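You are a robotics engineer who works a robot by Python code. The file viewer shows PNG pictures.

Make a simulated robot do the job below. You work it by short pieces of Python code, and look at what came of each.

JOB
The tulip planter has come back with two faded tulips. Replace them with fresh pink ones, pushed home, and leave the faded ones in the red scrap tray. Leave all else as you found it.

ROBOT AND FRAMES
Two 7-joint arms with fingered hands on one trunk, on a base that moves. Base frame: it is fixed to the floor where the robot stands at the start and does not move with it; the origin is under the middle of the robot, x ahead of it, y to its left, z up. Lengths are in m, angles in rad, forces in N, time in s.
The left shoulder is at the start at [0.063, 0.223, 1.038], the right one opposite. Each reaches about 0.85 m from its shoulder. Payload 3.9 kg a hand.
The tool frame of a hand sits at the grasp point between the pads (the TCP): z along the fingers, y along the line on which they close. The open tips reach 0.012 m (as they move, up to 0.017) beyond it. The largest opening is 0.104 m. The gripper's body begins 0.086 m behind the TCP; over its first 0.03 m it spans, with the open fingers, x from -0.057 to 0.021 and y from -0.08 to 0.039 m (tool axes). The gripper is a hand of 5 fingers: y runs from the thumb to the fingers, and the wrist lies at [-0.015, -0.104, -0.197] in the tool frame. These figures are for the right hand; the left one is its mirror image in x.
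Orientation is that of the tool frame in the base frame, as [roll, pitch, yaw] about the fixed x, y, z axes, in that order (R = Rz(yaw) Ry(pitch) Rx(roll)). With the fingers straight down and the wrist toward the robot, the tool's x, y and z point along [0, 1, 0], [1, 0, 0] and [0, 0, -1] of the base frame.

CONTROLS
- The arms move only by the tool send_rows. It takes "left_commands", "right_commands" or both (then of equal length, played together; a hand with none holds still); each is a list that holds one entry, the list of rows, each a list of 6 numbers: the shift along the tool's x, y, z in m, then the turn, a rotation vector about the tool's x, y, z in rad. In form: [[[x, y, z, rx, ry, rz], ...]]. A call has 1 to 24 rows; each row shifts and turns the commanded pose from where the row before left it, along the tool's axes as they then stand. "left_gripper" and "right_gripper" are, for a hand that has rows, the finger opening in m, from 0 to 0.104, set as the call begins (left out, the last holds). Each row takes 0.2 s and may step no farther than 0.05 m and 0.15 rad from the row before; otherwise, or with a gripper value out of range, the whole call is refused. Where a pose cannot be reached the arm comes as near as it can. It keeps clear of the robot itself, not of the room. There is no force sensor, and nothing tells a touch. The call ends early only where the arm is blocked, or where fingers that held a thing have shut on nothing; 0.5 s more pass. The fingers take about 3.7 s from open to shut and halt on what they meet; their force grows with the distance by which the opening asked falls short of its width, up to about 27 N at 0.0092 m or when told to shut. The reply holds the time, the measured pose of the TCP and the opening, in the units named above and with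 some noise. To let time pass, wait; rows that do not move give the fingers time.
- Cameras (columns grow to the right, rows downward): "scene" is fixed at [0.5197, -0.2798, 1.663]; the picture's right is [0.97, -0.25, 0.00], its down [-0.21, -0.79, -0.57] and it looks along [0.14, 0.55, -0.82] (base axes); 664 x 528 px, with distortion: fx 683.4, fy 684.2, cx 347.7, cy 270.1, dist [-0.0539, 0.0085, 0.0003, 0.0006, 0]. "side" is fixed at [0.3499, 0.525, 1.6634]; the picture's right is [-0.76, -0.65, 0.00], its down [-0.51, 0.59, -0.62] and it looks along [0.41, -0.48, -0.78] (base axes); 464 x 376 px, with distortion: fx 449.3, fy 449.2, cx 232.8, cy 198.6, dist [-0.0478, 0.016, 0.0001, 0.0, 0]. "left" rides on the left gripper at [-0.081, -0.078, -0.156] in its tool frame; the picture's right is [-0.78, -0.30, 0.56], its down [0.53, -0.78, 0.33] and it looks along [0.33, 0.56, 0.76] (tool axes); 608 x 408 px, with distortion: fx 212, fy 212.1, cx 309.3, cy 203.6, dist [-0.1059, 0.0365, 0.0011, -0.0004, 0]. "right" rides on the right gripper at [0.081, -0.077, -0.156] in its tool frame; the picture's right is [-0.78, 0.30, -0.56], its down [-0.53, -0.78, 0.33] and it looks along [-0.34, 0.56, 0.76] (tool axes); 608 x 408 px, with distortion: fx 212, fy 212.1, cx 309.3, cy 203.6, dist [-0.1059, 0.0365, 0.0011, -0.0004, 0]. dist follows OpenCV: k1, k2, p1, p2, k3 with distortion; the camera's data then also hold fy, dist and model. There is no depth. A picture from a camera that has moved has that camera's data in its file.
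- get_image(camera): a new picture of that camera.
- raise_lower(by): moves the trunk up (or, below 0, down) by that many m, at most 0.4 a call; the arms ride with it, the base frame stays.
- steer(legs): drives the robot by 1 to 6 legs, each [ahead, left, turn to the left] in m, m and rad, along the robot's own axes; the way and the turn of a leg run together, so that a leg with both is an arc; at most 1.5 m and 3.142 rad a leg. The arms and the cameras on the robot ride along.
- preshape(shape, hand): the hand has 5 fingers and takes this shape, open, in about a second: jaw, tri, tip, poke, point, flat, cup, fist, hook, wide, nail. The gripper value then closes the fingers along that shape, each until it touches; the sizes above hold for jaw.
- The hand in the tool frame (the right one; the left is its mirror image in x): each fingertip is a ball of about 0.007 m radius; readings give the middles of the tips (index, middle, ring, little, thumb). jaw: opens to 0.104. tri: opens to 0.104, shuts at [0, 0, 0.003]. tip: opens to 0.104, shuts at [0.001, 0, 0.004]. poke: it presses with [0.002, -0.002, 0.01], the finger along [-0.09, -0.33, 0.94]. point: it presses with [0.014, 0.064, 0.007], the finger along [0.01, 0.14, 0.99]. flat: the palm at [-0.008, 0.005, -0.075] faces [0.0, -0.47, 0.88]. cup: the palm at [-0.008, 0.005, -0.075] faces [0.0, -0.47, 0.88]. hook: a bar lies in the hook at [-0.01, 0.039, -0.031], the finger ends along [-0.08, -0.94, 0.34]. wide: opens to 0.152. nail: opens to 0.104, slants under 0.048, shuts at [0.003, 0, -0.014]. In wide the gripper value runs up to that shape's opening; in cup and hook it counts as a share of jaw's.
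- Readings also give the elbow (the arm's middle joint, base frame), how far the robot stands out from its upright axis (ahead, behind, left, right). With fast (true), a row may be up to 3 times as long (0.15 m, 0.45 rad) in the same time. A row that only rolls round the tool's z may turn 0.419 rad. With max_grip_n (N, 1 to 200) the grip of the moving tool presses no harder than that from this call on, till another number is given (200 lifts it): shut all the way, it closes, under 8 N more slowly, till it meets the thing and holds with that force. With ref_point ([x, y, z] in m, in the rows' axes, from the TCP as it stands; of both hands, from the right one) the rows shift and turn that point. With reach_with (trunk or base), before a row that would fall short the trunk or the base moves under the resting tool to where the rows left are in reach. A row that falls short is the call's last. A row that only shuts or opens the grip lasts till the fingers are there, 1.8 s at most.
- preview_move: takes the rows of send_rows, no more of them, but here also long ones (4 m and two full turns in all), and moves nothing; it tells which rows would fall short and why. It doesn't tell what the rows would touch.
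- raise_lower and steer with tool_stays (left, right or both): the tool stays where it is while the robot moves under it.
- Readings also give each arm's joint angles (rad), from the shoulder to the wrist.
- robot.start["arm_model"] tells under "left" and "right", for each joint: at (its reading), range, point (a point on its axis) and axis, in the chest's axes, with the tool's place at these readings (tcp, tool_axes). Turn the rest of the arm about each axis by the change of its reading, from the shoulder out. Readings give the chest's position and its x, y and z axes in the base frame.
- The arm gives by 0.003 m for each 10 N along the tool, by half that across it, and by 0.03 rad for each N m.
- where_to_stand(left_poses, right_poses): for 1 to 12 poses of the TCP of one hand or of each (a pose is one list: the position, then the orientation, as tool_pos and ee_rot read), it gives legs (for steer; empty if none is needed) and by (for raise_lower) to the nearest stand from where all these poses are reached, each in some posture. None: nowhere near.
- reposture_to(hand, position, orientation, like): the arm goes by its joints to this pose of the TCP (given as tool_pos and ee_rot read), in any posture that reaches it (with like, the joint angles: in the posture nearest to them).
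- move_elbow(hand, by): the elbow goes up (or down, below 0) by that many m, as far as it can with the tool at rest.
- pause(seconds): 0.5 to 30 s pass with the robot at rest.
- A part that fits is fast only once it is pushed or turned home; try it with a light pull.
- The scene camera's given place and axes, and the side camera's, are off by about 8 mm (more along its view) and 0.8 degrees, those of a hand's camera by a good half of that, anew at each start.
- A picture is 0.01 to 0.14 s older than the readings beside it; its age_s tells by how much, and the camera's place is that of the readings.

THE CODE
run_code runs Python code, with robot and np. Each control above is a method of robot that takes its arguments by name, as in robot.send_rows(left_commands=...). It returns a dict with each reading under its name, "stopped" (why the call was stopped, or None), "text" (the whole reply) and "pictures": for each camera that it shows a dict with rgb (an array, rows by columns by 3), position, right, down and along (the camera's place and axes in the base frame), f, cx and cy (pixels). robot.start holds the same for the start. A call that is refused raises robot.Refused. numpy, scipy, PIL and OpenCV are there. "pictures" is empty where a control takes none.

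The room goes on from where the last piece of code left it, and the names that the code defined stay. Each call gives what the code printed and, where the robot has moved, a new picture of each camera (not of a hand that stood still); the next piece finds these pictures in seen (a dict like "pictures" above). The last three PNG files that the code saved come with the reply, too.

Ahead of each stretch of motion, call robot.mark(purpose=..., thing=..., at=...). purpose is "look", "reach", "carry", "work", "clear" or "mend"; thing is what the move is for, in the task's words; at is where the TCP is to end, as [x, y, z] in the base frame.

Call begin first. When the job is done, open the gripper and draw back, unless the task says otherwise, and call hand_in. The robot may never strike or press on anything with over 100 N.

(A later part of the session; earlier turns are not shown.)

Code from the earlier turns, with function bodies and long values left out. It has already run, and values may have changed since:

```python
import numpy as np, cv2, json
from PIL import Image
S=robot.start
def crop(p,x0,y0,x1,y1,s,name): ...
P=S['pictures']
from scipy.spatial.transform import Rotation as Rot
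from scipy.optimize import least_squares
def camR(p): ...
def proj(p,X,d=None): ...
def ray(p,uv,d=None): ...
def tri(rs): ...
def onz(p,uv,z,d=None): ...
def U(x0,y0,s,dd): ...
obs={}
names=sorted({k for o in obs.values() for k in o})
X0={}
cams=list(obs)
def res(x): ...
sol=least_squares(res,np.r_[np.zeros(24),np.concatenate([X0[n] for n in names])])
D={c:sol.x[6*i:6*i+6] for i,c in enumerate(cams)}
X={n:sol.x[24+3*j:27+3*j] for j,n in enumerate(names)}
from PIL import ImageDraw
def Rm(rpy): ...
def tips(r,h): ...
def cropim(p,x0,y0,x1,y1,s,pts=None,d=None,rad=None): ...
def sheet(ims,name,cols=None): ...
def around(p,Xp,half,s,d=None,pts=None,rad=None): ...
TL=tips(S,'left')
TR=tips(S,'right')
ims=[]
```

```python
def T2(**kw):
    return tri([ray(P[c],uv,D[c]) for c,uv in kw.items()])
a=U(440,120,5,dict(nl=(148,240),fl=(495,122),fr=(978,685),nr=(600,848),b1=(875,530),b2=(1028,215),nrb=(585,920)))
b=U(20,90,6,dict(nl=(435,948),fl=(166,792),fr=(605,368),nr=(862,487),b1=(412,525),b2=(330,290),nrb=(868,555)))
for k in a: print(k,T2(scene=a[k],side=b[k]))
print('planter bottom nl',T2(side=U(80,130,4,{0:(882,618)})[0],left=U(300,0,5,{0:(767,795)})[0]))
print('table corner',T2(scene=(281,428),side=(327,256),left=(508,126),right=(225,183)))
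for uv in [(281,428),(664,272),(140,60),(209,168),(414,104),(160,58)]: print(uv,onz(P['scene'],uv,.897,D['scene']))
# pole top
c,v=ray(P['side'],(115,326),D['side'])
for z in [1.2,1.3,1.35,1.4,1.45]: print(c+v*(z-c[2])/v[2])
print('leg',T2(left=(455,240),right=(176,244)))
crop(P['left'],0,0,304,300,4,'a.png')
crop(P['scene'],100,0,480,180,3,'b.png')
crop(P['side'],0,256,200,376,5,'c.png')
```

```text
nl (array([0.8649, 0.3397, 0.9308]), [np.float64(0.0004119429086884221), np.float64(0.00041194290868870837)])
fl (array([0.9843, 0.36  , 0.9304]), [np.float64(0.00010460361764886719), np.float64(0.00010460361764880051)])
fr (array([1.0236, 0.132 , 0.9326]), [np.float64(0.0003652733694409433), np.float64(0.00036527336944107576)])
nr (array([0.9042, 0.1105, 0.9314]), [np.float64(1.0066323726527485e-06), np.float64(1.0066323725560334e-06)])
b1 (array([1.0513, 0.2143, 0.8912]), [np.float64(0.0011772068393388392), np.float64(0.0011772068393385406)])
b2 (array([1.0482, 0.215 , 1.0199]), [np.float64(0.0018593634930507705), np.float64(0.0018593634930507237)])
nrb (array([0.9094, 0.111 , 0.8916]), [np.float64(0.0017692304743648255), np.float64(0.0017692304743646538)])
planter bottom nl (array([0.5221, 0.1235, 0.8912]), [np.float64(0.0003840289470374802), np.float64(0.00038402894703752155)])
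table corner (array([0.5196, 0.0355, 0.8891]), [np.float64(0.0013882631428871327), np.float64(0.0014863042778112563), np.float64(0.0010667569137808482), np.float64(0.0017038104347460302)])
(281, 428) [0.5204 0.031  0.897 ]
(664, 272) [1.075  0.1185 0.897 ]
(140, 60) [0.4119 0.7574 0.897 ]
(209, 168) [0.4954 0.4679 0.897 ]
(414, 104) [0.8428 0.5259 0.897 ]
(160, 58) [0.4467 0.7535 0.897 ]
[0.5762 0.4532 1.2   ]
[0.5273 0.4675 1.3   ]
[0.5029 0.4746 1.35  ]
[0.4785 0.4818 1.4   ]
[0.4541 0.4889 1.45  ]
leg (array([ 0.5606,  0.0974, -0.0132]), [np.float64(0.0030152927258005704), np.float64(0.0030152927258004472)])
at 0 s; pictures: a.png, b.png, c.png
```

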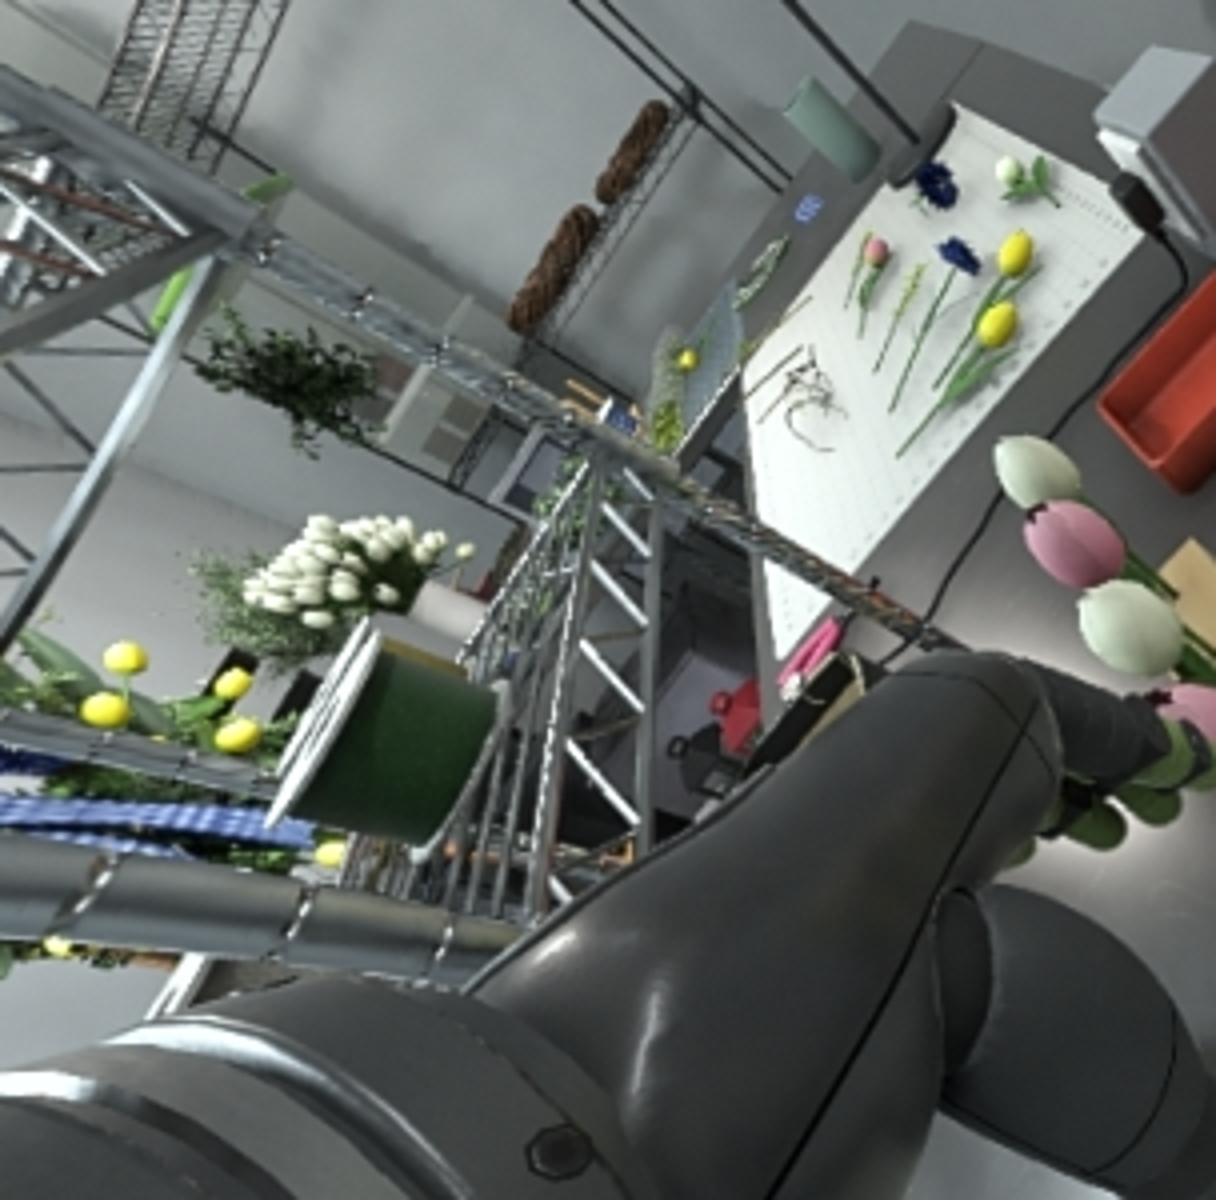

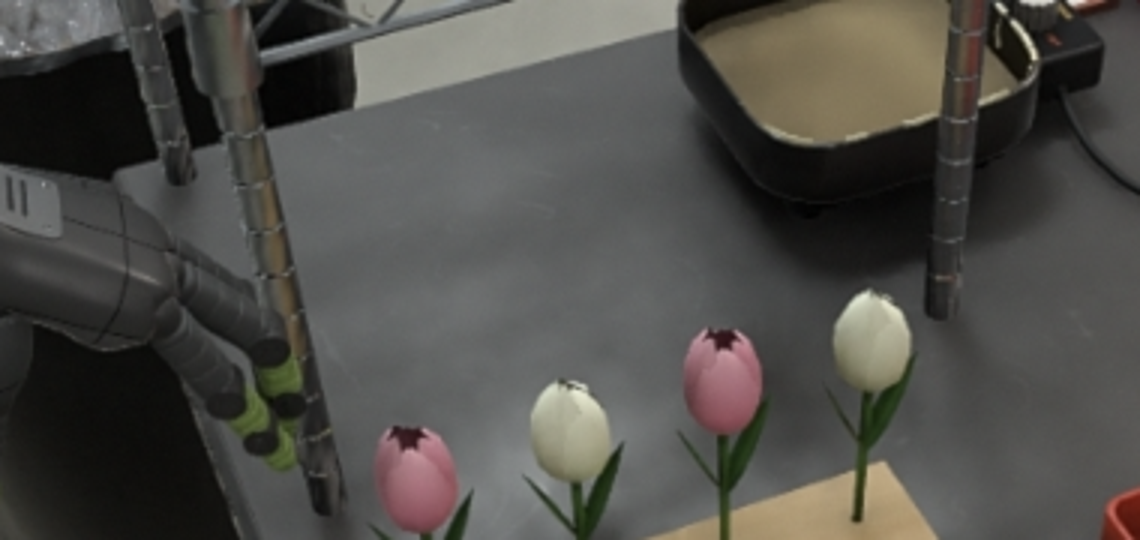

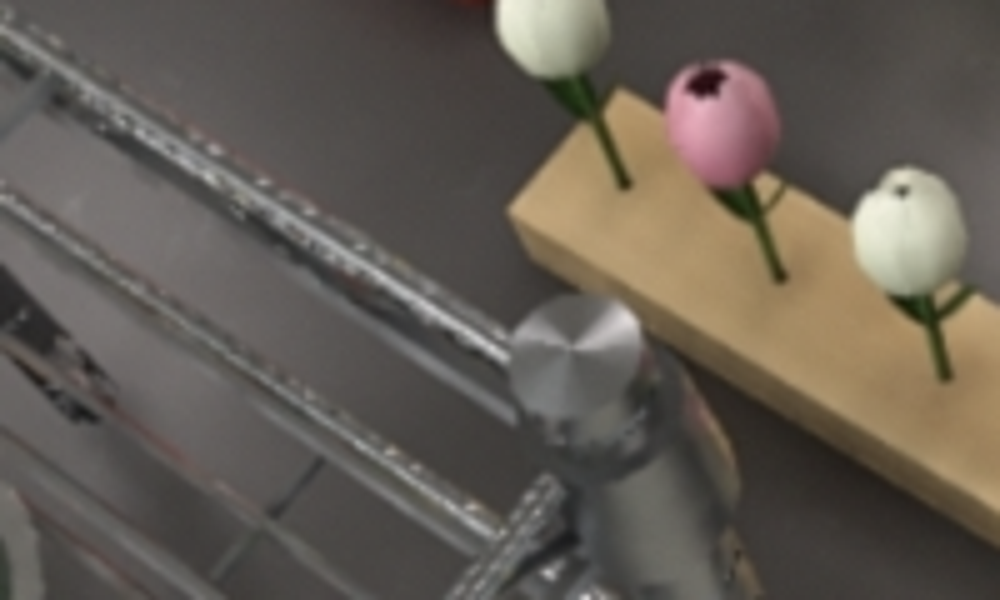

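```python
for uv in [(316,173),(157,108),(143,104),(450,141),(200,58)]: print('floor',uv,onz(P['side'],uv,0,D['side']))
print('tabletop corner',[onz(P['side'],(347,22),z,D['side']) for z in(.75,.8,.9)])
for uv in [(555,490),(512,402)]: print('floor',uv,onz(P['scene'],uv,0,D['scene']))
for uv in [(350,152),(355,85),(388,328),(390,400)]: print('floor r',uv,onz(P['right'],uv,0,D['right']))
for z in (.15,.25,.35):
  print(z,[onz(P['right'],uv,z,D['right'])[:2] for uv in [(0,365),(100,316),(140,313),(180,337),(194,380)]],[onz(P['left'],uv,z,D['left'])[:2] for uv in [(600,287),(550,285),(515,297),(497,335),(505,390)]])
print('bin',[onz(P['left'],uv,0,D['left']) for uv in [(297,365),(280,337)]],onz(P['scene'],(140,198),0,D['scene']))
AM=S['arm_model']
def fk(q,h='right'):
    m=AM[h]; R=np.eye(3); t=np.zeros(3); pts=[]
    for i in range(7):
        p=np.array(m['point'][i]); pts.append(R@p+t)
        Ri=Rot.from_rotvec(np.array(m['axis'][i])*(q[i]-m['at'][i])).as_matrix()
        t=R@(p-Ri@p)+t; R=R@Ri
    return R@np.array(m['tcp'])+t, R@np.array(m['tool_axes']).T, np.array(pts)
C0=np.array(S['chest position']); RC0=np.array(S['chest axes']).T
p,R,pts=fk(S['right_joint angles']); print(C0+RC0@p,RC0@R,C0+pts@RC0.T)
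def Rz(a): return Rot.from_euler('z',a,degrees=True).as_matrix()
Rdown=np.array([[0,1,0],[1,0,0],[0,0,-1.]]).T
def ori(psi,beta=0,gam=0): # yaw of tool y, tilt about tool y (z toward x), tilt about tool x
    return Rz(psi)@Rdown@Rot.from_euler('y',beta,degrees=True).as_matrix()@Rot.from_euler('x',gam,degrees=True).as_matrix()
def pose6(p,R): return list(map(float,p))+list(map(float,Rot.from_matrix(R).as_euler('xyz')))
keys={'f2':([.62,.11,1.075],ori(103,-28)),'f2u':([.62,.11,1.14],ori(103,-28)),'f4':([.733,.136,1.075],ori(103,-28)),
'tray1':([.975,.19,.945],ori(10,42)),'tray2':([.93,.18,.945],ori(10,42)),'trayu':([.93,.2,1.1],ori(30,30)),
'p1':([.538,.329,1.05],ori(100)),'p1u':([.538,.329,1.13],ori(100)),'p3':([.676,.353,1.05],ori(100)),'p3u':([.676,.353,1.13],ori(100)),
's2':([.62,.11,1.075],ori(103)),'s2u':([.62,.11,1.14],ori(103)),'s4':([.733,.136,1.075],ori(103))}
for k,(p,R) in keys.items(): print(k,'wrist',np.array(p)+R@[-.015,-.104,-.197])
print(robot.where_to_stand(right_poses=[pose6(*v) for k,v in keys.items() if k!='s4'])['text'])
```

```text
floor (316, 173) [ 1.0182 -0.8946  0.    ]
floor (157, 108) [ 1.99   -0.7259 -0.    ]
floor (143, 104) [ 2.0781 -0.6984  0.    ]
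floor (450, 141) [ 0.5987 -1.5579  0.    ]
floor (200, 58) [ 2.142  -1.2462  0.    ]
tabletop corner [array([ 1.0672, -0.9972,  0.75  ]), array([ 1.0279, -0.914 ,  0.8   ]), array([ 0.9493, -0.7476,  0.9   ])]
floor (555, 490) [1.1354 0.0732 0.    ]
floor (512, 402) [1.1207 0.3167 0.    ]
floor r (350, 152) [ 2.0205 -0.7056  0.    ]
floor r (355, 85) [ 3.2114 -0.4995  0.    ]
floor r (388, 328) [ 0.6607 -1.5025  0.    ]
floor r (390, 400) [ 0.2187 -1.6054  0.    ]
0.15 [array([0.0837, 0.2557]), array([0.2167, 0.1552]), array([0.2607, 0.0542]), array([ 0.2322, -0.1172]), array([ 0.1189, -0.2416])] [array([ 0.2234, -0.1347]), array([ 0.259 , -0.0439]), array([0.2577, 0.0668]), array([0.1694, 0.1954]), array([0.0315, 0.2792])]
0.25 [array([0.11  , 0.2337]), array([0.2303, 0.1428]), array([0.27  , 0.0515]), array([ 0.2442, -0.1035]), array([ 0.1419, -0.2159])] [array([ 0.235 , -0.1008]), array([ 0.2674, -0.0183]), array([0.2662, 0.0824]), array([0.186 , 0.1993]), array([0.0606, 0.2754])]
0.35 [array([0.1363, 0.2117]), array([0.2438, 0.1305]), array([0.2794, 0.0488]), array([ 0.2563, -0.0897]), array([ 0.1648, -0.1902])] [array([ 0.2466, -0.0669]), array([0.2758, 0.0073]), array([0.2747, 0.0979]), array([0.2025, 0.2031]), array([0.0897, 0.2717])]
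bin [array([0.2892, 1.2474, 0.    ]), array([0.4757, 1.3333, 0.    ])] [0.2318 1.2723 0.    ]
[ 0.4305 -0.0578  1.0425] [[ 0.0007  1.     -0.0013]
 [ 1.     -0.0006  0.0003]
 [ 0.0003 -0.0013 -1.    ]] [[ 0.0619 -0.155   1.0378]
 [ 0.0619 -0.2245  1.0378]
 [ 0.1489 -0.2659  1.0572]
 [ 0.3571 -0.3465  1.1134]
 [ 0.3596 -0.2591  1.1595]
 [ 0.3263 -0.0729  1.2399]
 [ 0.3594 -0.0728  1.196 ]]
f2 wrist [ 0.5662 -0.0092  1.256 ]
f2u wrist [ 0.5662 -0.0092  1.321 ]
f4 wrist [0.6792 0.0168 1.256 ]
tray1 wrist [0.8974 0.0311 1.0814]
tray2 wrist [0.8524 0.0211 1.0814]
trayu wrist [0.8957 0.0514 1.2631]
p1 wrist [0.5708 0.2292 1.247 ]
p1u wrist [0.5708 0.2292 1.327 ]
p3 wrist [0.7088 0.2532 1.247 ]
p3u wrist [0.7088 0.2532 1.327 ]
s2 wrist [0.658 0.012 1.272]
s2u wrist [0.658 0.012 1.337]
s4 wrist [0.771 0.038 1.272]
legs: [[0.3, 0.3, 0.0], [0.0, 0.0, 0.262]]
by: 0.0
at 0 s; pictures: scene, side
```

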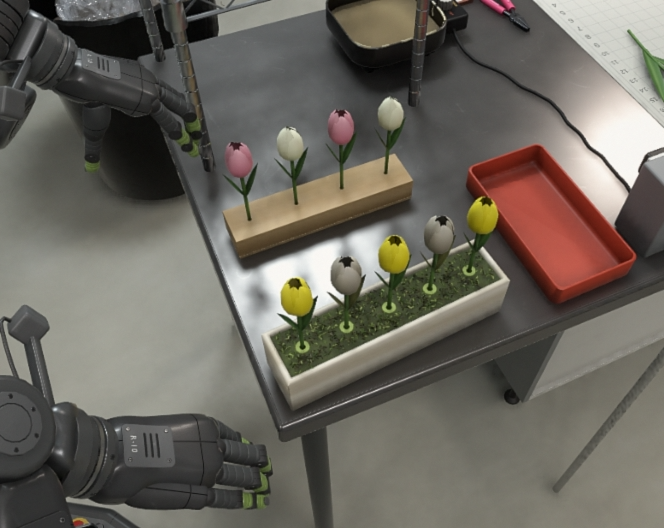

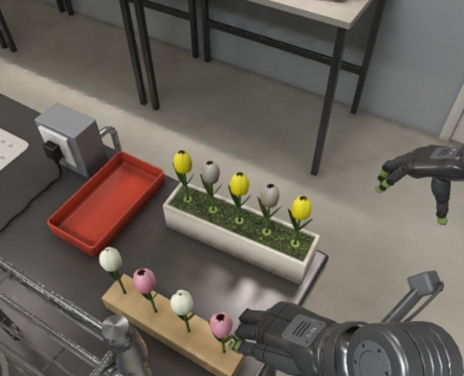

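```python
rng=np.array(AM['right']['range'])
def ik(p,R,q0,C,RC,h='right',w=0.01):
    pc=RC.T@(np.array(p)-C); Rc=RC.T@R
    def f(q):
        a,b,_=fk(q,h); return np.r_[a-pc,0.3*Rot.from_matrix(b@Rc.T).as_rotvec(),w*0.1*(q-q0)]
    s=least_squares(f,np.clip(q0,rng[:,0]+1e-3,rng[:,1]-1e-3),bounds=(rng[:,0],rng[:,1]),xtol=1e-5,ftol=1e-6)
    return s.x,np.linalg.norm(s.fun[:6])
from scipy.spatial.transform import Slerp
def interp(a,b,n):
    sl=Slerp([0,1],Rot.from_matrix([a[1],b[1]]))
    return [(np.array(a[0])*(1-t)+np.array(b[0])*t,sl(t).as_matrix()) for t in np.linspace(0,1,n+1)[1:]]
def evalstand(x,y,th,dz,seq=('f2u','f2','f2u','trayu','tray1','trayu','p3u','p3','p3u','s2u','s2','f4','trayu','tray2','trayu','p1u','p1','s4')):
    Rb=Rz(th); tb=np.array([x,y,dz]); C=Rb@C0+tb; RC=Rb@RC0
    q=np.array(S['right_joint angles']); cur=(Rb@np.array(S['right_tool_pos'])+tb,Rb@Rm(S['right_ee_rot']))
    print('STAND',x,y,th,dz,'R',cur[0],'L',Rb@np.array(S['left_tool_pos'])+tb)
    for k in seq:
        for p,R in interp(cur,keys[k],3): q,e=ik(p,R,q,C,RC)
        cur=keys[k]; pts=C+fk(q)[2]@RC.T
        print(' ',k.ljust(6),np.round(q,2),'err %.4f marg %.2f'%(e,np.min(np.minimum(q-rng[:,0],rng[:,1]-q))),'elb',np.round(pts[3],2),'d %.2f'%np.linalg.norm(pts[5]-pts[1]))
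evalstand(.24,-.13,42,.2)
evalstand(.2,-.08,30,.2)
```

```text
STAND 0.24 -0.13 42 0.2 R [0.5983 0.1184 1.2408] L [0.346  0.3948 1.2887]
  f2u    [ 1.76  0.7  -1.24  2.32 -2.04  1.44 -2.77] err 0.0000 marg 0.20 elb [ 0.76 -0.23  1.25] d 0.29
  f2     [ 1.62  0.73 -1.35  2.36 -2.26  1.37 -2.74] err 0.0000 marg 0.16 elb [ 0.76 -0.24  1.21] d 0.28
  f2u    [ 1.76  0.7  -1.24  2.32 -2.04  1.44 -2.77] err 0.0000 marg 0.20 elb [ 0.76 -0.23  1.25] d 0.29
  trayu  [ 1.54  0.63 -1.04  1.14 -1.94  1.04 -2.34] err 0.0000 marg 0.66 elb [ 0.76 -0.21  1.19] d 0.55
  tray1  [ 1.2   0.61 -1.    1.06 -2.28  0.62 -1.89] err 0.0000 marg 0.58 elb [ 0.73 -0.22  1.1 ] d 0.56
  trayu  [ 1.52  0.62 -1.01  1.14 -1.96  1.05 -2.34] err 0.0000 marg 0.66 elb [ 0.76 -0.21  1.18] d 0.55
  p3u    [ 1.91  0.2  -1.56  1.21 -1.57  0.98 -3.  ] err 0.0458 marg 0.00 elb [ 0.7  -0.07  1.29] d 0.54
  p3     [ 1.85  0.19 -1.72  1.22 -1.57  0.81 -3.  ] err 0.0402 marg 0.00 elb [ 0.71 -0.07  1.27] d 0.54
  p3u    [ 1.91  0.2  -1.56  1.21 -1.57  0.98 -3.  ] err 0.0458 marg 0.00 elb [ 0.7  -0.07  1.29] d 0.54
  s2u    [ 1.9   0.82 -1.41  2.05 -1.49  1.13 -2.93] err 0.0000 marg 0.07 elb [ 0.76 -0.27  1.28] d 0.36
  s2     [ 1.78  0.84 -1.48  2.1  -1.64  1.02 -2.91] err 0.0000 marg 0.09 elb [ 0.76 -0.27  1.25] d 0.35
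  f4     [ 1.86  0.85 -1.64  2.04 -2.07  0.97 -3.  ] err 0.0000 marg 0.00 elb [ 0.76 -0.27  1.26] d 0.37
  trayu  [ 1.73  0.68 -1.42  1.14 -1.71  0.87 -2.28] err 0.0000 marg 0.72 elb [ 0.76 -0.22  1.23] d 0.55
  tray2  [ 1.31  0.76 -1.34  1.32 -2.42  0.59 -1.45] err 0.0000 marg 0.44 elb [ 0.75 -0.26  1.13] d 0.52
  trayu  [ 1.66  0.67 -1.29  1.14 -1.79  0.93 -2.3 ] err 0.0000 marg 0.70 elb [ 0.76 -0.22  1.22] d 0.55
  p1u    [ 1.84  0.09 -1.39  1.39 -1.72  1.15 -2.83] err 0.0000 marg 0.17 elb [ 0.69 -0.05  1.27] d 0.51
  p1     [ 1.71  0.11 -1.48  1.43 -1.83  1.03 -2.79] err 0.0000 marg 0.21 elb [ 0.69 -0.05  1.23] d 0.50
  s4     [ 2.01  0.82 -1.81  1.88 -1.57  0.83 -3.  ] err 0.0503 marg 0.00 elb [ 0.76 -0.27  1.29] d 0.40
STAND 0.2 -0.08 30 0.2 R [0.6022 0.0884 1.2408] L [0.4128 0.4113 1.2887]
  f2u    [ 1.78  0.68 -1.28  2.21 -1.96  1.27 -3.  ] err 0.0000 marg 0.00 elb [ 0.69 -0.28  1.25] d 0.32
  f2     [ 1.64  0.7  -1.37  2.25 -2.16  1.19 -2.97] err 0.0000 marg 0.03 elb [ 0.69 -0.28  1.21] d 0.31
  f2u    [ 1.78  0.68 -1.29  2.21 -1.96  1.26 -3.  ] err 0.0000 marg 0.00 elb [ 0.69 -0.28  1.25] d 0.32
  trayu  [ 1.65  0.31 -1.09  0.69 -1.75  0.99 -2.7 ] err 0.0000 marg 0.30 elb [ 0.68 -0.16  1.21] d 0.61
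  tray1  [ 1.38  0.27 -1.06  0.54 -1.82  0.54 -2.5 ] err 0.0000 marg 0.50 elb [ 0.66 -0.15  1.13] d 0.62
  trayu  [ 1.65  0.31 -1.09  0.69 -1.75  0.99 -2.7 ] err 0.0000 marg 0.30 elb [ 0.68 -0.16  1.21] d 0.61
  p3u    [ 1.93  0.08 -1.6   1.23 -1.57  0.92 -3.  ] err 0.0766 marg 0.00 elb [ 0.65 -0.09  1.29] d 0.54
  p3     [ 1.88  0.07 -1.77  1.24 -1.57  0.74 -3.  ] err 0.0701 marg 0.00 elb [ 0.65 -0.08  1.28] d 0.54
  p3u    [ 1.93  0.08 -1.6   1.23 -1.57  0.92 -3.  ] err 0.0766 marg 0.00 elb [ 0.65 -0.09  1.29] d 0.54
  s2u    [ 1.69  0.64 -1.16  1.98 -1.57  1.31 -3.  ] err 0.0299 marg 0.00 elb [ 0.69 -0.26  1.23] d 0.38
  s2     [ 1.91  0.71 -1.64  2.03 -1.57  0.91 -3.  ] err 0.0284 marg 0.00 elb [ 0.69 -0.29  1.28] d 0.37
  f4     [ 2.46  0.44 -2.47  1.87 -1.74  0.24 -2.97] err 0.0000 marg 0.03 elb [ 0.64 -0.23  1.42] d 0.41
  trayu  [ 1.86  0.34 -1.76  0.69 -1.13  0.77 -2.74] err 0.0000 marg 0.26 elb [ 0.68 -0.17  1.27] d 0.61
  tray2  [ 1.66  0.46 -1.98  0.98 -1.8   0.24 -1.69] err 0.0000 marg 0.59 elb [ 0.69 -0.21  1.2 ] d 0.58
  trayu  [ 1.81  0.35 -1.6   0.69 -1.29  0.82 -2.71] err 0.0000 marg 0.29 elb [ 0.68 -0.17  1.25] d 0.61
  p1u    [ 1.88  0.   -1.45  1.33 -1.57  1.08 -3.  ] err 0.0017 marg 0.00 elb [ 0.64 -0.06  1.28] d 0.52
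  p1     [ 1.75  0.01 -1.54  1.36 -1.67  0.96 -2.99] err 0.0000 marg 0.02 elb [ 0.64 -0.07  1.24] d 0.51
  s4     [ 2.1   0.63 -1.96  1.84 -1.57  0.67 -3.  ] err 0.0879 marg 0.00 elb [ 0.68 -0.27  1.32] d 0.42
at 0 s; pictures: none, as the robot has not moved
```

```python
evalstand(.36,-.26,65,.15)
evalstand(.40,-.29,75,.15)
evalstand(.45,-.33,85,.15)
```

```text
STAND 0.36 -0.26 65 0.15 R [0.5928 0.1086 1.1908] L [0.2525 0.2645 1.2387]
  f2u    [ 1.94  0.53 -1.26  2.21 -2.    1.78 -2.4 ] err 0.0000 marg 0.23 elb [ 0.85 -0.1   1.25] d 0.32
  f2     [ 1.82  0.55 -1.37  2.29 -2.17  1.73 -2.33] err 0.0000 marg 0.23 elb [ 0.85 -0.1   1.21] d 0.30
  f2u    [ 1.94  0.53 -1.26  2.21 -2.    1.78 -2.4 ] err 0.0000 marg 0.23 elb [ 0.85 -0.1   1.25] d 0.32
  trayu  [ 1.56  0.98 -1.05  1.59 -2.11  1.24 -1.8 ] err 0.0000 marg 0.75 elb [ 0.91 -0.23  1.16] d 0.47
  tray1  [ 1.15  1.03 -1.07  1.62 -2.62  0.93 -1.14] err 0.0000 marg 0.24 elb [ 0.9  -0.27  1.09] d 0.46
  trayu  [ 1.54  0.97 -1.02  1.59 -2.12  1.25 -1.81] err 0.0000 marg 0.74 elb [ 0.91 -0.23  1.16] d 0.47
  p3u    [ 1.96  0.24 -1.48  0.95 -1.58  1.16 -3.  ] err 0.0029 marg 0.00 elb [ 0.77 -0.04  1.26] d 0.58
  p3     [ 1.84  0.27 -1.53  1.04 -1.64  1.03 -2.96] err 0.0000 marg 0.04 elb [ 0.79 -0.04  1.22] d 0.57
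  p3u    [ 1.96  0.24 -1.48  0.95 -1.57  1.16 -3.  ] err 0.0029 marg 0.00 elb [ 0.77 -0.04  1.26] d 0.58
  s2u    [ 2.09  0.78 -1.44  2.09 -1.59  1.27 -2.41] err 0.0000 marg 0.42 elb [ 0.88 -0.18  1.27] d 0.35
  s2     [ 1.97  0.81 -1.52  2.18 -1.77  1.18 -2.35] err 0.0000 marg 0.34 elb [ 0.89 -0.18  1.24] d 0.33
  f4     [ 2.04  0.85 -1.66  2.15 -2.1   1.31 -2.57] err 0.0000 marg 0.36 elb [ 0.9  -0.2   1.25] d 0.33
  trayu  [ 1.86  1.03 -1.49  1.59 -1.98  1.08 -1.71] err 0.0000 marg 0.88 elb [ 0.91 -0.25  1.21] d 0.47
  tray2  [ 1.46  1.09 -1.53  1.78 -2.67  0.96 -0.83] err 0.0000 marg 0.19 elb [ 0.91 -0.27  1.14] d 0.43
  trayu  [ 1.82  1.03 -1.43  1.59 -2.    1.1  -1.72] err 0.0000 marg 0.86 elb [ 0.91 -0.25  1.2 ] d 0.47
  p1u    [ 1.97  0.1  -1.44  1.18 -1.74  1.22 -2.63] err 0.0000 marg 0.38 elb [ 0.74 -0.01  1.26] d 0.55
  p1     [ 1.85  0.14 -1.52  1.27 -1.85  1.11 -2.55] err 0.0000 marg 0.45 elb [ 0.75 -0.01  1.22] d 0.53
  s4     [ 1.86  0.97 -1.43  1.93 -1.64  1.15 -2.8 ] err 0.0000 marg 0.21 elb [ 0.91 -0.23  1.21] d 0.39
STAND 0.4 -0.29 75 0.15 R [0.5653 0.1135 1.1908] L [0.203  0.2078 1.2387]
  f2u    [ 1.96  0.56 -1.27  2.22 -1.99  1.88 -2.28] err 0.0000 marg 0.13 elb [ 0.86 -0.06  1.25] d 0.32
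  f2     [ 1.84  0.58 -1.39  2.3  -2.16  1.83 -2.21] err 0.0000 marg 0.18 elb [ 0.86 -0.06  1.22] d 0.29
  f2u    [ 1.96  0.56 -1.27  2.22 -1.99  1.88 -2.28] err 0.0000 marg 0.13 elb [ 0.86 -0.06  1.25] d 0.32
  trayu  [ 1.58  1.19 -1.11  1.75 -2.12  1.27 -1.64] err 0.0000 marg 0.74 elb [ 0.96 -0.23  1.17] d 0.44
  tray1  [ 1.19  1.24 -1.21  1.78 -2.67  0.98 -0.88] err 0.0000 marg 0.19 elb [ 0.95 -0.26  1.13] d 0.43
  trayu  [ 1.57  1.19 -1.09  1.75 -2.12  1.27 -1.64] err 0.0000 marg 0.73 elb [ 0.96 -0.23  1.17] d 0.44
  p3u    [ 1.83  0.36 -1.2   1.06 -1.86  1.32 -2.9 ] err 0.0000 marg 0.10 elb [ 0.81 -0.01  1.22] d 0.56
  p3     [ 1.69  0.41 -1.24  1.16 -1.93  1.2  -2.85] err 0.0000 marg 0.15 elb [ 0.82 -0.02  1.17] d 0.55
  p3u    [ 1.83  0.36 -1.2   1.06 -1.86  1.32 -2.9 ] err 0.0000 marg 0.10 elb [ 0.81 -0.01  1.22] d 0.56
  s2u    [ 1.83  0.78 -1.1   2.15 -1.74  1.56 -2.29] err 0.0000 marg 0.36 elb [ 0.91 -0.11  1.21] d 0.34
  s2     [ 1.69  0.83 -1.18  2.24 -1.9   1.46 -2.26] err 0.0000 marg 0.28 elb [ 0.91 -0.12  1.18] d 0.31
  f4     [ 1.76  0.92 -1.33  2.22 -2.18  1.58 -2.56] err 0.0000 marg 0.29 elb [ 0.93 -0.15  1.19] d 0.32
  trayu  [ 1.59  1.19 -1.11  1.75 -2.12  1.26 -1.64] err 0.0000 marg 0.74 elb [ 0.96 -0.23  1.17] d 0.44
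  tray2  [ 1.18  1.23 -1.23  1.92 -2.73  1.1  -0.79] err 0.0000 marg 0.13 elb [ 0.95 -0.26  1.12] d 0.39
  trayu  [ 1.57  1.19 -1.09  1.75 -2.12  1.27 -1.64] err 0.0000 marg 0.73 elb [ 0.96 -0.23  1.17] d 0.44
  p1u    [ 1.86  0.19 -1.26  1.22 -1.95  1.37 -2.56] err 0.0000 marg 0.44 elb [0.76 0.01 1.23] d 0.54
  p1     [ 1.72  0.23 -1.32  1.31 -2.05  1.27 -2.49] err 0.0000 marg 0.51 elb [0.77 0.01 1.18] d 0.52
  s4     [ 1.66  1.07 -1.17  2.04 -1.76  1.3  -2.65] err 0.0000 marg 0.35 elb [ 0.95 -0.19  1.18] d 0.36
STAND 0.45 -0.33 85 0.15 R [0.5427 0.096  1.1908] L [0.1696 0.1261 1.2387]
  f2u    [ 1.97  0.56 -1.31  2.18 -2.    1.96 -2.19] err 0.0000 marg 0.05 elb [ 0.86 -0.02  1.25] d 0.33
  f2     [ 1.86  0.58 -1.42  2.25 -2.15  1.9  -2.12] err 0.0000 marg 0.11 elb [ 0.87 -0.02  1.22] d 0.31
  f2u    [ 1.97  0.56 -1.31  2.18 -2.    1.96 -2.19] err 0.0000 marg 0.05 elb [ 0.86 -0.02  1.25] d 0.33
  trayu  [ 1.63  1.34 -1.19  1.86 -2.14  1.31 -1.48] err 0.0000 marg 0.65 elb [ 1.   -0.22  1.18] d 0.41
  tray1  [ 1.27  1.39 -1.37  1.9  -2.71  1.06 -0.67] err 0.0000 marg 0.15 elb [ 1.   -0.24  1.15] d 0.40
  trayu  [ 1.63  1.34 -1.18  1.86 -2.15  1.31 -1.48] err 0.0000 marg 0.65 elb [ 1.   -0.22  1.18] d 0.41
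  p3u    [ 1.85  0.47 -1.26  1.09 -1.88  1.32 -2.79] err 0.0000 marg 0.21 elb [ 0.84 -0.    1.22] d 0.56
  p3     [ 1.72  0.52 -1.3   1.19 -1.95  1.2  -2.73] err 0.0000 marg 0.27 elb [ 0.85 -0.01  1.18] d 0.54
  p3u    [ 1.85  0.47 -1.26  1.09 -1.88  1.32 -2.79] err 0.0000 marg 0.21 elb [ 0.84 -0.    1.22] d 0.56
  s2u    [ 1.89  0.82 -1.18  2.15 -1.77  1.59 -2.15] err 0.0000 marg 0.36 elb [ 0.93 -0.08  1.23] d 0.34
  s2     [ 1.76  0.87 -1.26  2.24 -1.93  1.49 -2.11] err 0.0000 marg 0.28 elb [ 0.94 -0.08  1.19] d 0.31
  f4     [ 1.84  0.96 -1.41  2.24 -2.18  1.66 -2.42] err 0.0000 marg 0.28 elb [ 0.95 -0.11  1.21] d 0.31
  trayu  [ 1.69  1.34 -1.25  1.86 -2.14  1.3  -1.47] err 0.0000 marg 0.65 elb [ 1.   -0.22  1.19] d 0.41
  tray2  [ 1.33  1.36 -1.45  2.02 -2.75  1.19 -0.58] err 0.0000 marg 0.11 elb [ 1.   -0.23  1.15] d 0.37
  trayu  [ 1.68  1.34 -1.24  1.86 -2.14  1.3  -1.47] err 0.0000 marg 0.65 elb [ 1.   -0.22  1.19] d 0.41
  p1u    [ 1.9   0.27 -1.34  1.18 -1.93  1.35 -2.49] err 0.0000 marg 0.52 elb [0.77 0.02 1.24] d 0.55
  p1     [ 1.77  0.31 -1.4   1.27 -2.03  1.25 -2.41] err 0.0000 marg 0.59 elb [0.79 0.02 1.2 ] d 0.53
  s4     [ 1.77  1.16 -1.29  2.1  -1.8   1.3  -2.49] err 0.0000 marg 0.41 elb [ 0.98 -0.16  1.2 ] d 0.35
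at 0 s; pictures: none, as the robot has not moved
```

```python
# averaged reference pictures before anything moves
def avg(cam,n=6):
    ps=[robot.get_image(camera=cam)['pictures'][cam] for _ in range(n)]
    p=dict(ps[-1]); p['f32']=np.mean([q['rgb'].astype(np.float32) for q in ps],0); p['rgb']=np.clip(p['f32']+.5,0,255).astype(np.uint8)
    for k in('position','right','down','along'): p[k]=np.mean([q[k] for q in ps],0)
    return p
REF={c:avg(c) for c in('scene','side','left','right')}
def show(r):
    for k in ['stopped','t','right_tool_pos','right_ee_rot','right_grip_width','right_fingertips','right_joint angles','right_elbow']: print(k,r.get(k))
robot.mark(purpose='reach',thing='first faded tulip',at=[0.62,0.11,1.075])
r=robot.raise_lower(by=0.15); print(r['text'])
if r['stopped'] is None and r['right_tool_pos'][2]>1.16 and r['left_tool_pos'][0]<0.46:
    r=robot.steer(legs=[[0.153,-0.398,np.radians(65)]]); print(r['text'])
```

```text
t: 2.5
left_tool_pos: [0.4302, 0.32, 1.2381]
left_ee_rot: [3.141, 0.002, 1.571]
left_grip_width: 0.1036
left_shape: jaw
left_fingertips: [[-0.0063, 0.0576, 0.0034], [0.0115, 0.0586, 0.0041], [0.0282, 0.0601, 0.0003], [0.043, 0.0572, -0.0188], [0.0003, -0.0596, 0.0022]]
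left_joint angles: [1.508, 0.965, -0.579, 1.883, 1.276, -2.005, 0.651]
left_elbow: [0.2132, 0.4867, 1.1977]
right_tool_pos: [0.4332, -0.0541, 1.1887]
right_ee_rot: [-3.136, 0.002, 1.569]
right_grip_width: 0.1038
right_shape: jaw
right_fingertips: [[0.0063, 0.0584, 0.0032], [-0.0112, 0.0594, 0.0041], [-0.0278, 0.0583, -0.0004], [-0.0431, 0.0565, -0.019], [0.0003, -0.0589, 0.0015]]
right_joint angles: [1.878, 0.476, -1.264, 1.918, -1.827, 1.799, -1.777]
right_elbow: [0.302, -0.357, 1.2871]
trunk travel left (down, up): [-0.313, 0.078]
robot x, y, heading: [-0.005, -0.0004, -0.001]
stands out: [0.51, 0.359, 0.568, 0.423]
chest position: [-0.0218, 0.001, 1.199]
chest axes: [[0.9997, 0.0, -0.0246], [0.0, 1.0, -0.0012], [0.0246, 0.0012, 0.9997]]
t: 6.2
left_tool_pos: [0.2149, 0.2864, 1.2393]
left_ee_rot: [3.141, 0.0, 2.712]
left_grip_width: 0.1036
left_shape: jaw
left_fingertips: [[-0.0063, 0.0576, 0.0034], [0.0115, 0.0586, 0.0041], [0.0282, 0.0601, 0.0003], [0.043, 0.0572, -0.0188], [0.0003, -0.0596, 0.0022]]
left_joint angles: [1.513, 0.963, -0.581, 1.88, 1.276, -2.007, 0.651]
left_elbow: [-0.0286, 0.1588, 1.2019]
right_tool_pos: [0.5574, 0.133, 1.1915]
right_ee_rot: [-3.136, 0.0, 2.713]
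right_grip_width: 0.1038
right_shape: jaw
right_fingertips: [[0.0063, 0.0584, 0.0032], [-0.0112, 0.0594, 0.0041], [-0.0278, 0.0583, -0.0004], [-0.0431, 0.0565, -0.019], [0.0003, -0.0589, 0.0015]]
right_joint angles: [1.88, 0.476, -1.262, 1.916, -1.827, 1.801, -1.778]
right_elbow: [0.7738, -0.1094, 1.2907]
trunk travel left (down, up): [-0.314, 0.077]
robot x, y, heading: [0.3267, -0.2374, 1.145]
stands out: [0.51, 0.358, 0.567, 0.424]
chest position: [0.3158, -0.2585, 1.1986]
chest axes: [[0.4158, 0.9091, -0.0246], [-0.9094, 0.4159, -0.0008], [0.0095, 0.0227, 0.9997]]
cut short: leg 1
at 6 s; pictures: scene, right, left, side
```

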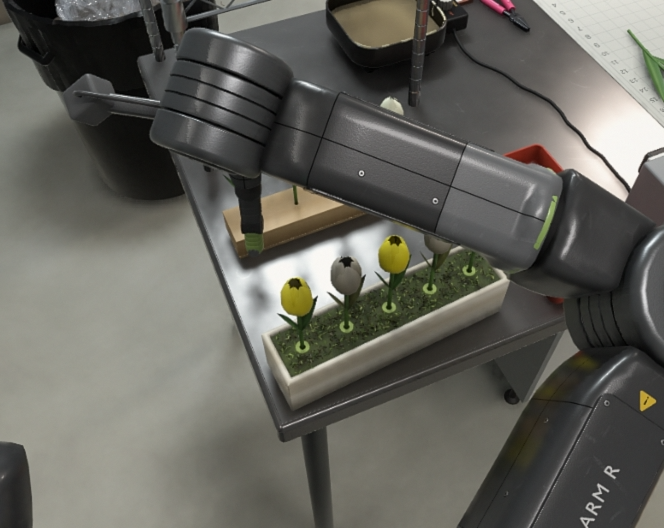

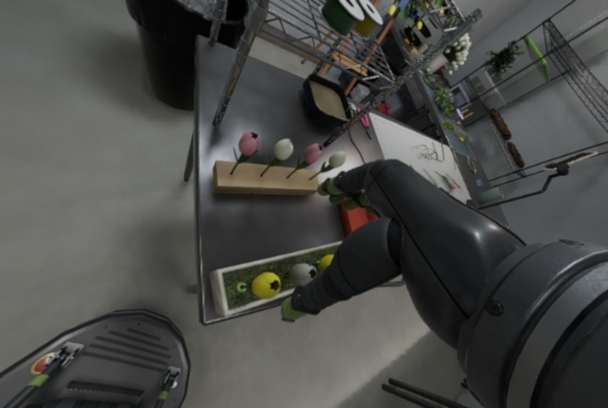

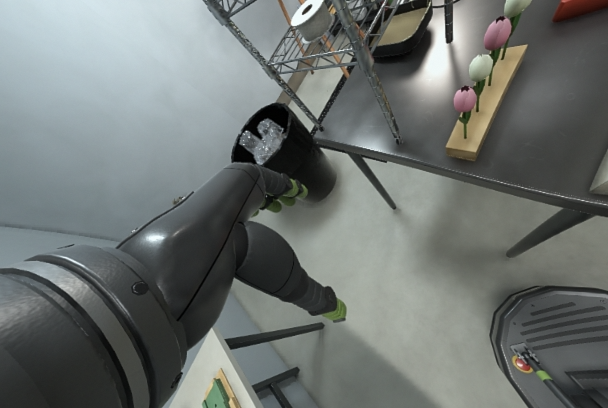

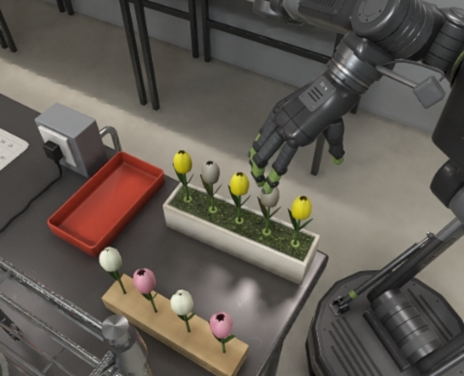

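```python
print(r['stopped'], {k:v for k,v in r.items() if 'cut' in k})
V1={c:avg(c) for c in('scene','side','left','right')}; r_V1=r
r=robot.preshape(shape='tri',hand='right'); show(r)
def cur(r): return (np.array(r['right_tool_pos']),Rm(r['right_ee_rot']))
def rows_from(start,poses):
    out=[];p,R=start
    for p2,R2 in poses:
        out.append([float(v) for v in np.r_[R.T@(np.array(p2)-p),Rot.from_matrix(R.T@R2).as_rotvec()]]); p,R=np.array(p2),R2
    return out
keys={'f2':([.62,.11,1.075],ori(90,-25)),'f2u':([.62,.11,1.14],ori(90,-25)),'f4':([.733,.136,1.075],ori(90,-25)),'f4u':([.733,.136,1.14],ori(90,-25)),
'tray1':([.975,.19,.945],ori(10,42)),'tray2':([.93,.18,.945],ori(10,42)),'trayu':([.93,.2,1.1],ori(30,30)),
'p1':([.538,.329,1.05],ori(85)),'p1u':([.538,.329,1.13],ori(85)),'p3':([.676,.353,1.05],ori(85)),'p3u':([.676,.353,1.12],ori(85)),
's2':([.62,.11,1.075],ori(90)),'s2u':([.62,.11,1.14],ori(90)),'s4':([.733,.136,1.075],ori(90)),'s4u':([.733,.136,1.14],ori(90))}
seq=['f2u','f2','f2u','trayu','tray1','trayu','p3u','p3','p3u','s2u','s2','f4u','f4','f4u','trayu','tray2','trayu','p1u','p1','p1u','s4u','s4']
pv=robot.preview_move(right_commands=[rows_from(cur(r),[keys[k] for k in seq])]); print(pv['text'])
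def chest(r): return np.array(r['chest position']),np.array(r['chest axes']).T
q=np.array(r['right_joint angles']); c=cur(r); C,RC=chest(r)
for k in seq:
    for p,R in interp(c,keys[k],3): q,e=ik(p,R,q,C,RC)
    c=keys[k]; pts=C+fk(q)[2]@RC.T
    print(' ',k.ljust(6),np.round(q,2),'err %.4f marg %.2f'%(e,np.min(np.minimum(q-rng[:,0],rng[:,1]-q))),'elb',np.round(pts[3],2),'d %.2f'%np.linalg.norm(pts[5]-pts[1]))
```

```text
None {'cut short': 'leg 1'}
stopped None
t 7.1
right_tool_pos [0.5555, 0.133, 1.1908]
right_ee_rot [-3.138, 0.0, 2.713]
right_grip_width 0.102
right_fingertips [[0.0086, 0.0575, 0.0026], [-0.0084, 0.0586, 0.0044], [-0.0255, -0.0073, -0.0522], [-0.0361, -0.0096, -0.0554], [0.0003, -0.0589, 0.0015]]
right_joint angles [1.88, 0.476, -1.264, 1.916, -1.827, 1.801, -1.778]
right_elbow [0.7738, -0.1094, 1.2907]
every row is in reach
right fingertips at the last pose, as now bent (base frame): [[0.726, 0.192, 1.073], [0.743, 0.193, 1.072], [0.759, 0.127, 1.128], [0.77, 0.125, 1.132], [0.734, 0.075, 1.074]]
  f2u    [ 1.86  0.63 -1.42  2.11 -1.99  1.7  -2.31] err 0.0000 marg 0.31 elb [ 0.81 -0.15  1.27] d 0.35
  f2     [ 1.74  0.64 -1.51  2.17 -2.15  1.64 -2.23] err 0.0000 marg 0.34 elb [ 0.81 -0.15  1.24] d 0.33
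  f2u    [ 1.86  0.63 -1.42  2.11 -2.    1.7  -2.31] err 0.0000 marg 0.31 elb [ 0.81 -0.15  1.27] d 0.35
  trayu  [ 1.53  0.96 -1.26  1.34 -1.98  1.07 -1.94] err 0.0000 marg 0.88 elb [ 0.85 -0.24  1.19] d 0.52
  tray1  [ 1.15  1.   -1.25  1.36 -2.5   0.74 -1.23] err 0.0000 marg 0.37 elb [ 0.85 -0.27  1.12] d 0.52
  trayu  [ 1.5   0.96 -1.21  1.34 -2.01  1.09 -1.95] err 0.0000 marg 0.86 elb [ 0.85 -0.24  1.19] d 0.52
  p3u    [ 1.7   0.2  -1.3   0.8  -1.86  1.22 -2.88] err 0.0000 marg 0.12 elb [ 0.71 -0.04  1.24] d 0.60
  p3     [ 1.58  0.24 -1.34  0.89 -1.92  1.12 -2.82] err 0.0000 marg 0.18 elb [ 0.72 -0.05  1.2 ] d 0.59
  p3u    [ 1.7   0.2  -1.3   0.8  -1.86  1.22 -2.88] err 0.0000 marg 0.12 elb [ 0.71 -0.04  1.24] d 0.60
  s2u    [ 1.7   0.81 -1.22  2.04 -1.78  1.47 -2.34] err 0.0000 marg 0.48 elb [ 0.84 -0.19  1.23] d 0.37
  s2     [ 1.58  0.84 -1.29  2.11 -1.92  1.37 -2.3 ] err 0.0000 marg 0.40 elb [ 0.84 -0.2   1.2 ] d 0.35
  f4u    [ 1.76  0.83 -1.37  1.93 -2.05  1.53 -2.66] err 0.0000 marg 0.34 elb [ 0.84 -0.2   1.24] d 0.39
  f4     [ 1.65  0.86 -1.43  1.99 -2.18  1.45 -2.59] err 0.0000 marg 0.42 elb [ 0.84 -0.21  1.21] d 0.38
  f4u    [ 1.76  0.83 -1.37  1.93 -2.05  1.53 -2.66] err 0.0000 marg 0.34 elb [ 0.84 -0.2   1.24] d 0.39
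  trayu  [ 1.49  0.96 -1.19  1.34 -2.01  1.09 -1.96] err 0.0000 marg 0.85 elb [ 0.85 -0.24  1.18] d 0.52
  tray2  [ 1.06  1.03 -1.19  1.55 -2.61  0.87 -1.11] err 0.0000 marg 0.25 elb [ 0.85 -0.28  1.11] d 0.48
  trayu  [ 1.45  0.95 -1.13  1.34 -2.04  1.12 -1.97] err 0.0000 marg 0.83 elb [ 0.85 -0.24  1.18] d 0.52
  p1u    [ 1.71  0.11 -1.31  1.11 -1.98  1.35 -2.49] err 0.0000 marg 0.52 elb [ 0.69 -0.03  1.24] d 0.56
  p1     [ 1.58  0.15 -1.38  1.2  -2.08  1.25 -2.41] err 0.0000 marg 0.55 elb [ 0.7  -0.03  1.2 ] d 0.54
  p1u    [ 1.71  0.11 -1.31  1.11 -1.98  1.35 -2.49] err 0.0000 marg 0.51 elb [ 0.69 -0.03  1.24] d 0.56
  s4u    [ 1.62  0.91 -1.16  1.76 -1.73  1.4  -2.73] err 0.0000 marg 0.27 elb [ 0.85 -0.22  1.21] d 0.43
  s4     [ 1.5   0.96 -1.21  1.83 -1.82  1.27 -2.7 ] err 0.0000 marg 0.30 elb [ 0.85 -0.24  1.19] d 0.42
at 7 s; pictures: scene, side
```

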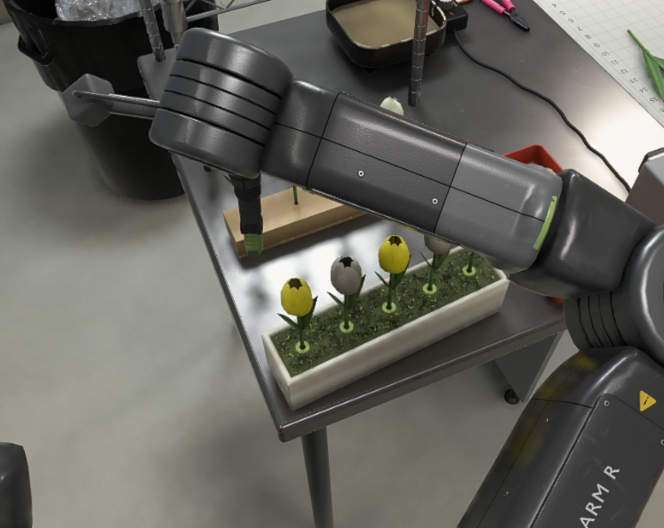

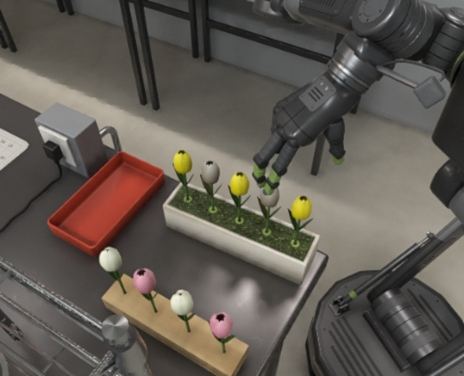

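```python
pts=np.array([X[n] for n in names])
cropim(V1['right'],195,230,345,330,8,pts,D['right']).save('a.png')
cropim(V1['right'],205,120,355,205,8,pts,D['right']).save('b.png')
cropim(V1['left'],430,0,550,170,6,pts,D['left']).save('c.png')
```

```text
at 7 s; pictures: a.png, b.png, c.png
```

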